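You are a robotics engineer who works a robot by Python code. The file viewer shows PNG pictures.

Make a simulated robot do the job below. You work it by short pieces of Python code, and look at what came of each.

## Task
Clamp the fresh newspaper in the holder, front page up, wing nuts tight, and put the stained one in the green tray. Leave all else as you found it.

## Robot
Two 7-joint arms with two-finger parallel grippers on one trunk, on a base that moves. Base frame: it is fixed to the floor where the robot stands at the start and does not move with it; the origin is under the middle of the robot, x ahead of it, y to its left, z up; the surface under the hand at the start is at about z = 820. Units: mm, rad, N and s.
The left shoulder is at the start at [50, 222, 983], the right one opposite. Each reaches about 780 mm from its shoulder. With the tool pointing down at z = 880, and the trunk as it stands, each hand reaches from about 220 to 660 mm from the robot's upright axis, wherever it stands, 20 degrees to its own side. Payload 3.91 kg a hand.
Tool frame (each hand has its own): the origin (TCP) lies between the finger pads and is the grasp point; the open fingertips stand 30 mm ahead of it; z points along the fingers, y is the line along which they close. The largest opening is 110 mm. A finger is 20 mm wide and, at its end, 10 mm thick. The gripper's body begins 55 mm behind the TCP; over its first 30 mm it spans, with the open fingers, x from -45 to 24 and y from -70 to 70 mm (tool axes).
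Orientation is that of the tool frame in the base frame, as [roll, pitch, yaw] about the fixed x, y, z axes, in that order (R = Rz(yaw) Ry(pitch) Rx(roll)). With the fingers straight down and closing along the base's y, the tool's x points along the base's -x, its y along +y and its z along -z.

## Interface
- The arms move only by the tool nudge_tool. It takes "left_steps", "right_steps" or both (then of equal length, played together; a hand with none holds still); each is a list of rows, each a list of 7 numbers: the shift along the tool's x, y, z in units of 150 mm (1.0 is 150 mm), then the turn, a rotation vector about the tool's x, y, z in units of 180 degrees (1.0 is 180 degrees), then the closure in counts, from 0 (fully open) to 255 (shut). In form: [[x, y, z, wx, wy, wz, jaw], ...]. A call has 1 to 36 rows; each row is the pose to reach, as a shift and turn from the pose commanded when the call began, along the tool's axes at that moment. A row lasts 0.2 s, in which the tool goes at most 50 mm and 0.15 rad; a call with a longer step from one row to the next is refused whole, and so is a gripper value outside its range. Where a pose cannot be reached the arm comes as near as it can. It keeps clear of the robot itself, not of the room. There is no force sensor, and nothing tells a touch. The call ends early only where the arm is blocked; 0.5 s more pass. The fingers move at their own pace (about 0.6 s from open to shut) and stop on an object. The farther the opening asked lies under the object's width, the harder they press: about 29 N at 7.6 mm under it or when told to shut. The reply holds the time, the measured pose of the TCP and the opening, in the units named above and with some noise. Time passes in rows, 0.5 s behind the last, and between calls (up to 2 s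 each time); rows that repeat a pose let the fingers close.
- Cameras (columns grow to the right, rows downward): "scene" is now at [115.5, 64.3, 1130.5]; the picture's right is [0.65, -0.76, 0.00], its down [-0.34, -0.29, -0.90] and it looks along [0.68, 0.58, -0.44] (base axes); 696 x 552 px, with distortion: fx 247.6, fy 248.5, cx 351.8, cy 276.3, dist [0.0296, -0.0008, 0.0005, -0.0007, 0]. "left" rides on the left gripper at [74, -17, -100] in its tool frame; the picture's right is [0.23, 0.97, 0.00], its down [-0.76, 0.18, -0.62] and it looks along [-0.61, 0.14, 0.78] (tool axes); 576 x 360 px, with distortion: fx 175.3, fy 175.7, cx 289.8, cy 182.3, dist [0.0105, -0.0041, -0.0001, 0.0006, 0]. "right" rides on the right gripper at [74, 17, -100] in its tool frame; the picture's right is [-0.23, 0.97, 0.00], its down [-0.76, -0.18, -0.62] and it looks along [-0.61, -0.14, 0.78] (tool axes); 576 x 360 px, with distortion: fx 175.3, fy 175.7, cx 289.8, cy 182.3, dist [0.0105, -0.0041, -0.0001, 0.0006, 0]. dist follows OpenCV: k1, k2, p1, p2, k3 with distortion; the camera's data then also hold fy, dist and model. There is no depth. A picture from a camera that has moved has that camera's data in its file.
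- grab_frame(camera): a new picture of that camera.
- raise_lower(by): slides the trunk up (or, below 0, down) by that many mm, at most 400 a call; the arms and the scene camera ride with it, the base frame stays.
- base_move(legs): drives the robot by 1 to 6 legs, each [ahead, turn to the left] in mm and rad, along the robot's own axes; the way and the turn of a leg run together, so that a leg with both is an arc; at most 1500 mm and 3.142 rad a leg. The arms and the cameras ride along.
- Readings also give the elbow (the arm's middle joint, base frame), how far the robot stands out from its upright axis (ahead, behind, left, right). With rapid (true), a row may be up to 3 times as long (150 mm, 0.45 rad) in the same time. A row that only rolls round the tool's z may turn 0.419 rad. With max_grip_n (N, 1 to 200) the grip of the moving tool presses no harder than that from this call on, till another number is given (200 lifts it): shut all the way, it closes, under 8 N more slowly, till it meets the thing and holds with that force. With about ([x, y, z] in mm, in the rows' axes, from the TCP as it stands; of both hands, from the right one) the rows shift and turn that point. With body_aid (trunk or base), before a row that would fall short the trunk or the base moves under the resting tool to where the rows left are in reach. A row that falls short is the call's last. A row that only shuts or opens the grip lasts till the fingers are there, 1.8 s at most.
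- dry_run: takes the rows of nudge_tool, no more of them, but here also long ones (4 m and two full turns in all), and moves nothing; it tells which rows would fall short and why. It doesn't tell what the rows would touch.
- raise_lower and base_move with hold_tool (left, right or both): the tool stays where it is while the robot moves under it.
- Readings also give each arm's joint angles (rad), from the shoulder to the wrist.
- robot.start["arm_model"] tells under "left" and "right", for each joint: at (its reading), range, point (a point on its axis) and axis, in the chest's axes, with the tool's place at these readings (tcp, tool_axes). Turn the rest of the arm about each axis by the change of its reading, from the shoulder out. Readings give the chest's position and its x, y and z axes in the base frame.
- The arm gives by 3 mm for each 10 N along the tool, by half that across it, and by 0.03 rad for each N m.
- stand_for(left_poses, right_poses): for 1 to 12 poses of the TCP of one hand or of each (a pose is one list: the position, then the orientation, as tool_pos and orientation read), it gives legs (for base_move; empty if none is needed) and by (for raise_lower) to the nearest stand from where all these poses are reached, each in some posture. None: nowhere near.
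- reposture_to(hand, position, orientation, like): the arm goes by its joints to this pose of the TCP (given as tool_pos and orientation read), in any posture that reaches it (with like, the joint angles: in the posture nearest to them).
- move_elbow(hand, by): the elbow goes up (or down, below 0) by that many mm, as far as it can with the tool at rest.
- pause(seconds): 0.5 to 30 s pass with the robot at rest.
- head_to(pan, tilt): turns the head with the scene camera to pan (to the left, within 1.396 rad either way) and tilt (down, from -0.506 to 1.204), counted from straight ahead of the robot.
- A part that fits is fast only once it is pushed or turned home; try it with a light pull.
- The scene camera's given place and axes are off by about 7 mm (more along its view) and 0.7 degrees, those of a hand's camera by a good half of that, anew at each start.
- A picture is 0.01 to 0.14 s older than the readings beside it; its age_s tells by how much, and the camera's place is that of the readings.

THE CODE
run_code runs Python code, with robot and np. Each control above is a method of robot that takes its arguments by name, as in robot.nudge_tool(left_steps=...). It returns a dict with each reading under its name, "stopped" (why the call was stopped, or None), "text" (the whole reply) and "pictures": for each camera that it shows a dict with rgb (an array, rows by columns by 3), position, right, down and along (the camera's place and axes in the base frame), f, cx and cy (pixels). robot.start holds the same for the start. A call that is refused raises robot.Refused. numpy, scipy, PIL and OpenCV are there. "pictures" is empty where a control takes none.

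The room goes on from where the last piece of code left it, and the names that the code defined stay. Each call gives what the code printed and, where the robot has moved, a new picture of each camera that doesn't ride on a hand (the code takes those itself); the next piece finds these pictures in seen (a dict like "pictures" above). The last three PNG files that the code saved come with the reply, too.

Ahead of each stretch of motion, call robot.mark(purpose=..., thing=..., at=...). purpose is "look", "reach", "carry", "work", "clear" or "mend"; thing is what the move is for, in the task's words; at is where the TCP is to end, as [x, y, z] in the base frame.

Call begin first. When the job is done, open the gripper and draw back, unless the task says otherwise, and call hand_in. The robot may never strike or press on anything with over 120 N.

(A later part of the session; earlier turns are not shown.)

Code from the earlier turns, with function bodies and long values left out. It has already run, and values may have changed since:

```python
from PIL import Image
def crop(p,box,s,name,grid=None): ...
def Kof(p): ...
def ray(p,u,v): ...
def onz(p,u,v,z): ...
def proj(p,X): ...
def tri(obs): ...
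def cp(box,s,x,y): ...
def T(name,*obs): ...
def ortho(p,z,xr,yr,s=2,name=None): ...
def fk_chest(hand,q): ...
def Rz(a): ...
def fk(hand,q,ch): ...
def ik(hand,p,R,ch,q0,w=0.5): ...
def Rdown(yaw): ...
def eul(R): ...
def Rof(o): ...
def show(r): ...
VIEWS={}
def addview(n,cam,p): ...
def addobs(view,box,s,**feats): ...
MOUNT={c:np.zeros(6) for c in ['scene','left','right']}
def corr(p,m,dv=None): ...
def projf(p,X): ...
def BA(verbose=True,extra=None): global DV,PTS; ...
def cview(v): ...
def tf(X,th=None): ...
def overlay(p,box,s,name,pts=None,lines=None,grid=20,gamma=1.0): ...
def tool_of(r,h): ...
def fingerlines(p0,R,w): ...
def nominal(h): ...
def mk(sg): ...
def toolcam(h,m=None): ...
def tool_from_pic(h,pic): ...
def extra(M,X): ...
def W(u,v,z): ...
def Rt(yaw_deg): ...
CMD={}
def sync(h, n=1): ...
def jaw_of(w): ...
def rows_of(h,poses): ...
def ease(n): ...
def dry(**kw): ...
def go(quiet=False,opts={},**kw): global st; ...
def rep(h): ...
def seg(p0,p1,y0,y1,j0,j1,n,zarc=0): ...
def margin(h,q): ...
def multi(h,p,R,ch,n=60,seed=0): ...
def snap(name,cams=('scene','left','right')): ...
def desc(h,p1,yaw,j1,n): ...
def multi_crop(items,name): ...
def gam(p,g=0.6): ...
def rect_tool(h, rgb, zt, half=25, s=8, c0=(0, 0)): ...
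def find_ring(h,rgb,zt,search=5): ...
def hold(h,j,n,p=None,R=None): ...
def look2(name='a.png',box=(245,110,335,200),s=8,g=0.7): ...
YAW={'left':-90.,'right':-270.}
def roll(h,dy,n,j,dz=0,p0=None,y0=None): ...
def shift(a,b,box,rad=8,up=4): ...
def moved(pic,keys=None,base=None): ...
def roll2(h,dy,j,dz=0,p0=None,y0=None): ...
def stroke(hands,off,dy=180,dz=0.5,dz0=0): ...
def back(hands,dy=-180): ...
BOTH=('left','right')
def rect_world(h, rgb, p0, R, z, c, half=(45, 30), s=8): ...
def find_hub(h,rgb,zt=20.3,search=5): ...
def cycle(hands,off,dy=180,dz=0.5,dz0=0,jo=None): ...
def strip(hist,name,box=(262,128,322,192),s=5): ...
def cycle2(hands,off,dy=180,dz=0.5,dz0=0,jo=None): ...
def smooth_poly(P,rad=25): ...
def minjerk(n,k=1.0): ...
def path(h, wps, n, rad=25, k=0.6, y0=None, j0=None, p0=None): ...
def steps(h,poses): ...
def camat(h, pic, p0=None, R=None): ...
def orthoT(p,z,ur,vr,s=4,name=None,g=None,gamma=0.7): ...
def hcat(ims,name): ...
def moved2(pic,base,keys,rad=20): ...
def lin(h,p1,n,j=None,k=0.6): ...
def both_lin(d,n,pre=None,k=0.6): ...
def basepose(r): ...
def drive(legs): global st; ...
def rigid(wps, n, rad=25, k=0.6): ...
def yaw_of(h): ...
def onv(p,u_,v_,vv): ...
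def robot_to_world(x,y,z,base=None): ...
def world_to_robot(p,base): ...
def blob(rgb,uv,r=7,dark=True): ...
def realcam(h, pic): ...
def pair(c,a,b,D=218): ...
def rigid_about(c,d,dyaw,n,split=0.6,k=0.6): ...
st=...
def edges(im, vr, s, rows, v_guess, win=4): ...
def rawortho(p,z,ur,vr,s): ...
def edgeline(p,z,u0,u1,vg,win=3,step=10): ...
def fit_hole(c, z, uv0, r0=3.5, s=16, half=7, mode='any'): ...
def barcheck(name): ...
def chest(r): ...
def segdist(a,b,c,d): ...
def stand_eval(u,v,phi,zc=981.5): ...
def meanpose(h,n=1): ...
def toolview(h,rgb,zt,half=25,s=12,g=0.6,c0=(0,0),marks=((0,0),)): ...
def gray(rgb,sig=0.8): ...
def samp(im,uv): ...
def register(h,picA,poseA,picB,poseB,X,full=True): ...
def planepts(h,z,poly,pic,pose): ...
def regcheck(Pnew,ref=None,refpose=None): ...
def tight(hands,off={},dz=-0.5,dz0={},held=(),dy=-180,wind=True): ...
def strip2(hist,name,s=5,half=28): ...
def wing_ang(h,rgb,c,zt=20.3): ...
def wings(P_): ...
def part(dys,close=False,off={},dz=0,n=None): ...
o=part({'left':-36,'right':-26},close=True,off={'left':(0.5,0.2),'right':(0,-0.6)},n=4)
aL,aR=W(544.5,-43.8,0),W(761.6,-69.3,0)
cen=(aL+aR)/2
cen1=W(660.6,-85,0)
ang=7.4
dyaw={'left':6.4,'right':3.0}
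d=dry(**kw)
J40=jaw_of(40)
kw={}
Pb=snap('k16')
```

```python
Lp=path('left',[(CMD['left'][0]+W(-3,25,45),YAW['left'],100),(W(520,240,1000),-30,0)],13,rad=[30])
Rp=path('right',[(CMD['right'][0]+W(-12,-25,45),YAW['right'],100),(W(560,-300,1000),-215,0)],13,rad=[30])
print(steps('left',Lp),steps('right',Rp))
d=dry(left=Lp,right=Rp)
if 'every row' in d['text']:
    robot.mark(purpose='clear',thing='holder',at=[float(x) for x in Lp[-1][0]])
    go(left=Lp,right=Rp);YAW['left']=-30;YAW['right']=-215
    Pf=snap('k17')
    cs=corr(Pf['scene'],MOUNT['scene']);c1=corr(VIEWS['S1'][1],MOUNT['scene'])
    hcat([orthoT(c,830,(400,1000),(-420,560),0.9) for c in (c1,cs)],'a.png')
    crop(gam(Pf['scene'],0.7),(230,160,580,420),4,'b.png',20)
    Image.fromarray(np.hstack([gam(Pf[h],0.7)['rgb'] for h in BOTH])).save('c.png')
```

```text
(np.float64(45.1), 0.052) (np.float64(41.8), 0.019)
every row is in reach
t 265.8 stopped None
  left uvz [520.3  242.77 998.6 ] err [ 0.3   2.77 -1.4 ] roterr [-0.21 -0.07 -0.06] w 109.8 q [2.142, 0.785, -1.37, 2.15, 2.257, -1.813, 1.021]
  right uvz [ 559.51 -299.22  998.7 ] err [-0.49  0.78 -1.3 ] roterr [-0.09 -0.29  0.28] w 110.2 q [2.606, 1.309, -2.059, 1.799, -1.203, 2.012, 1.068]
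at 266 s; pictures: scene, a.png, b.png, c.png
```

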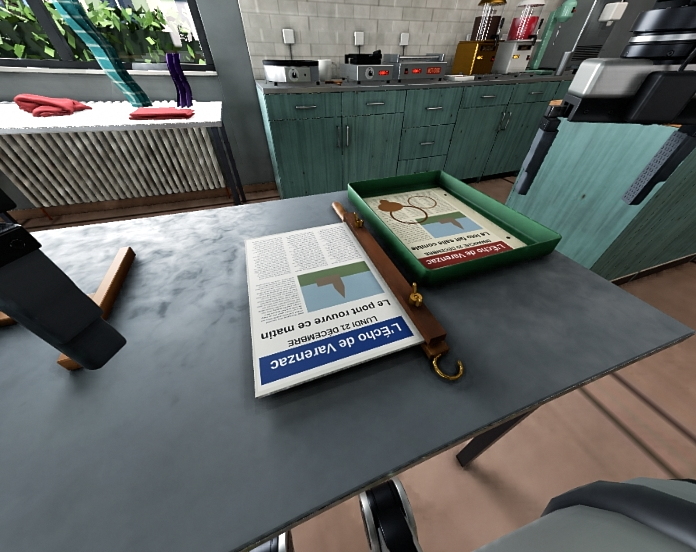

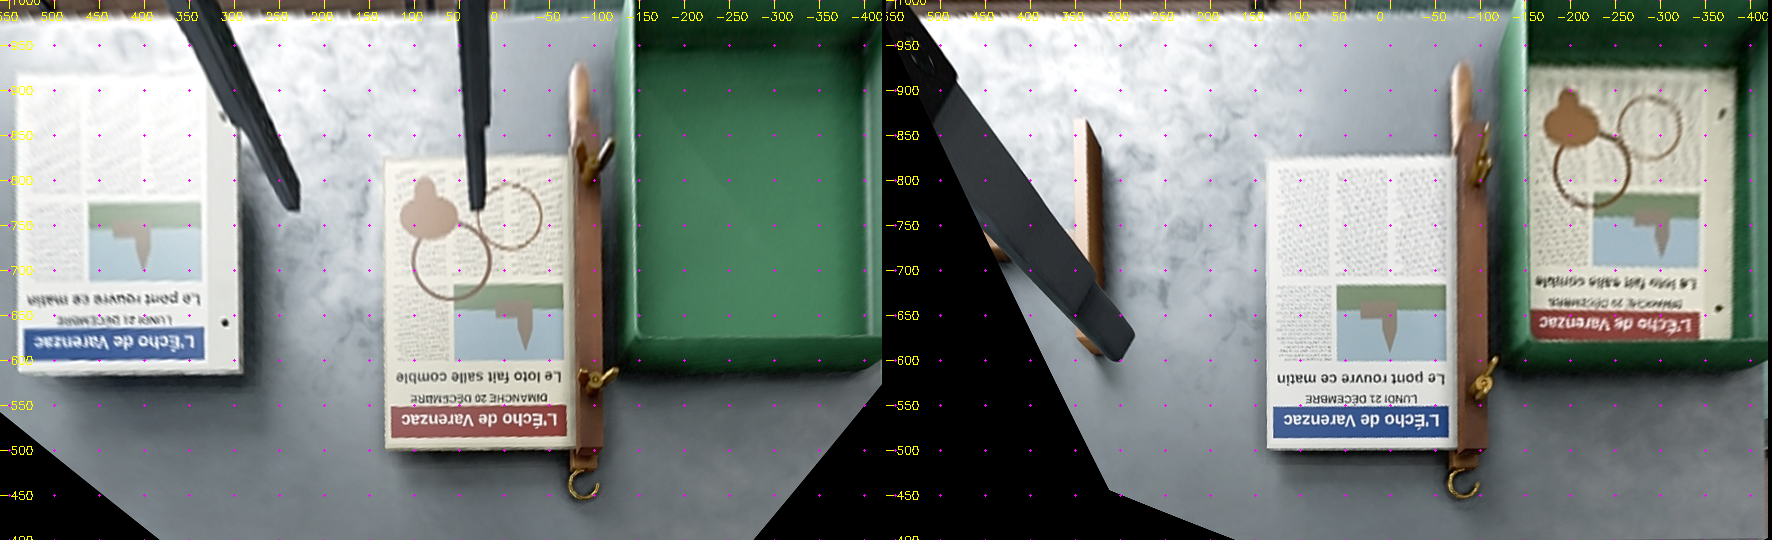

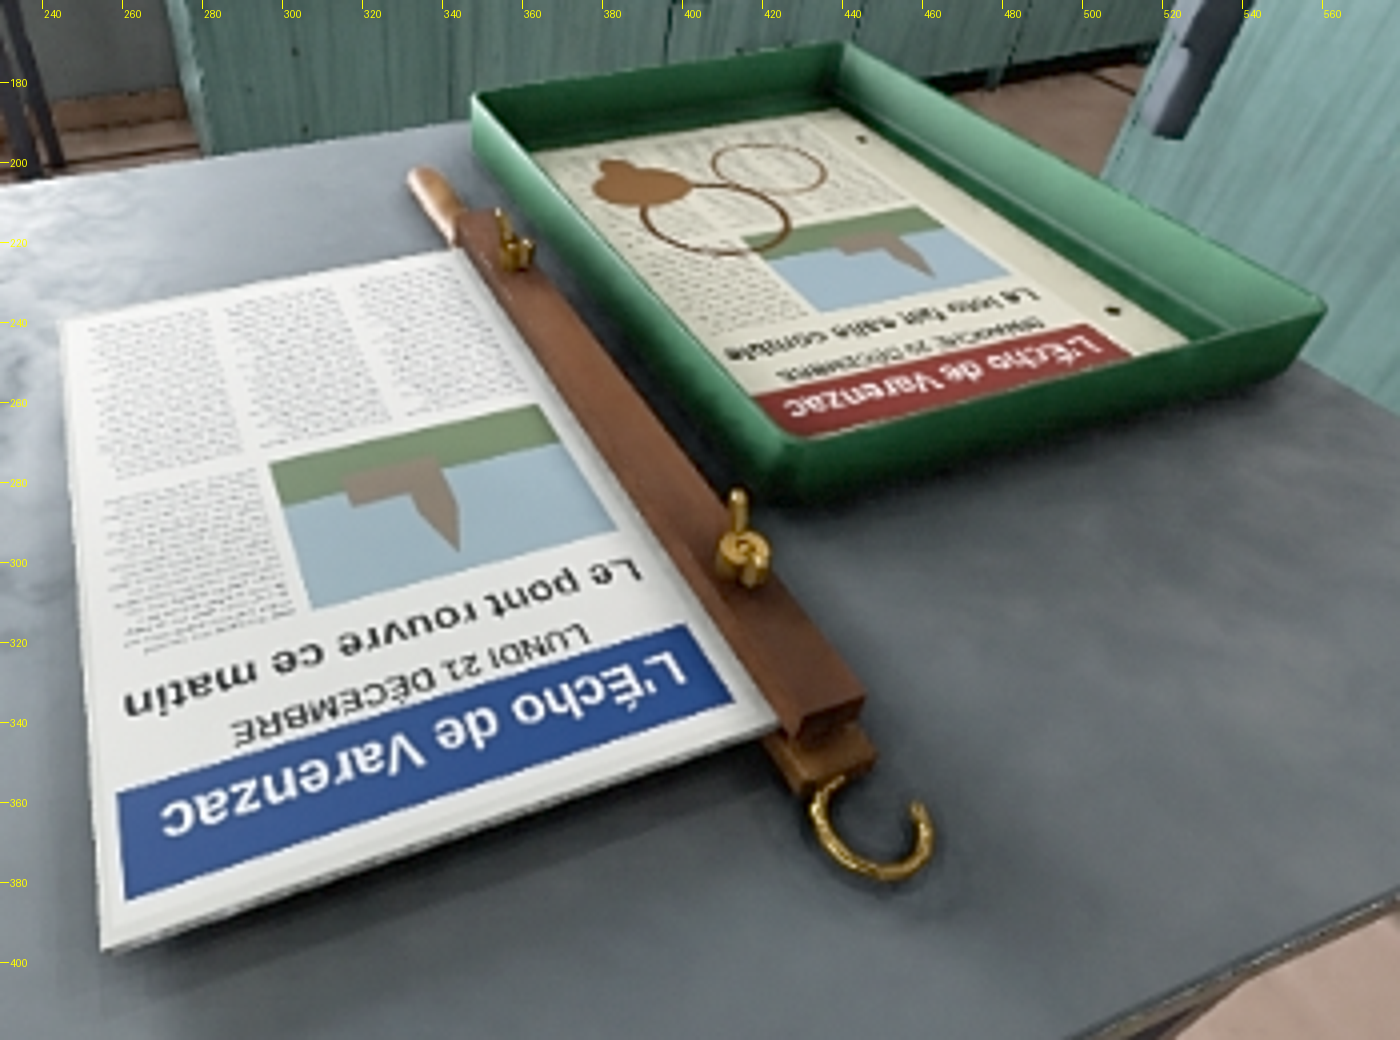

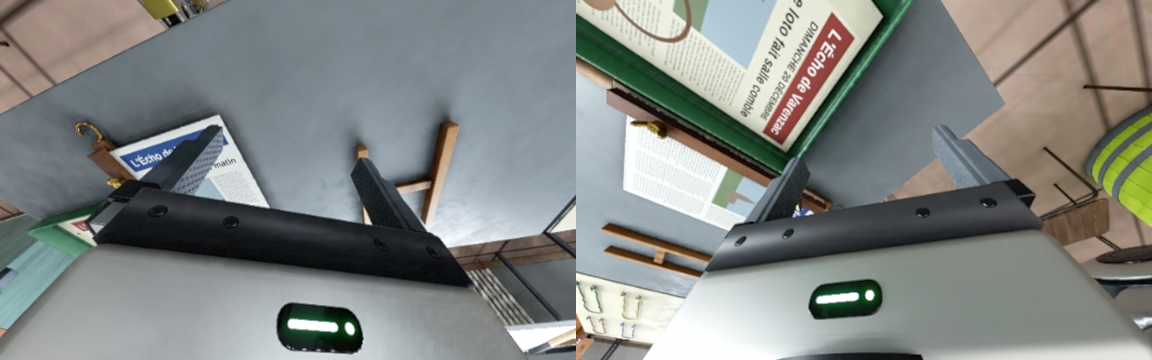

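```python
multi_crop([(gam(Pf['right'],0.6),(25,80,125,160),7),(gam(Pf['left'],0.6),(70,115,150,195),7)],'a.png')
print(st['left_gripper_width'],st['right_gripper_width'])
```

```text
109.8 110.2
at 266 s; pictures: a.png
```

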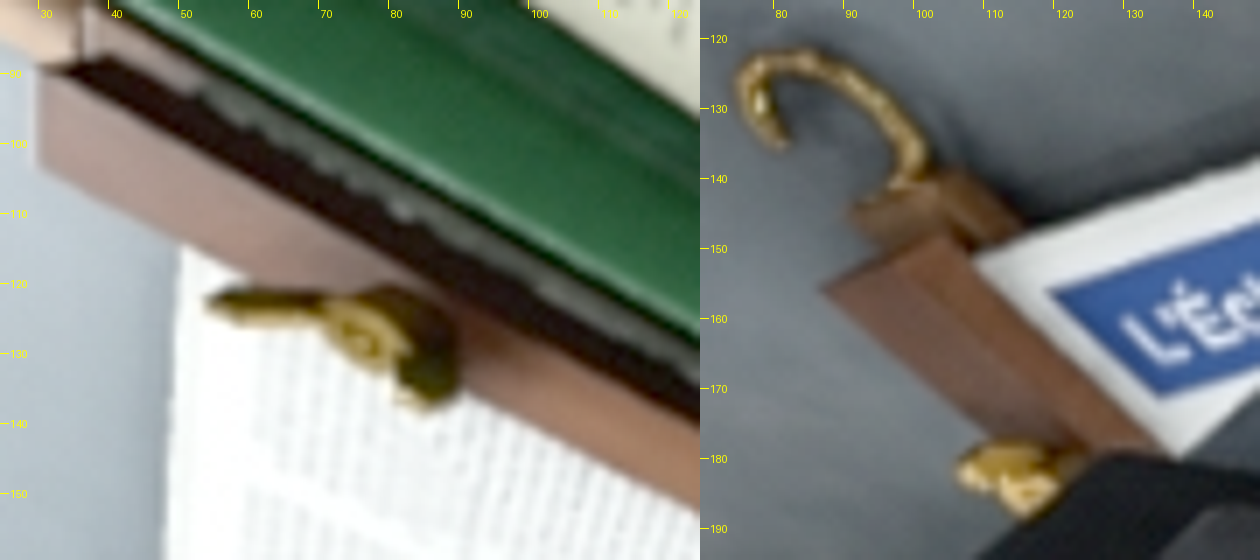

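Request:
hand_in()

```text
Handed in.
```

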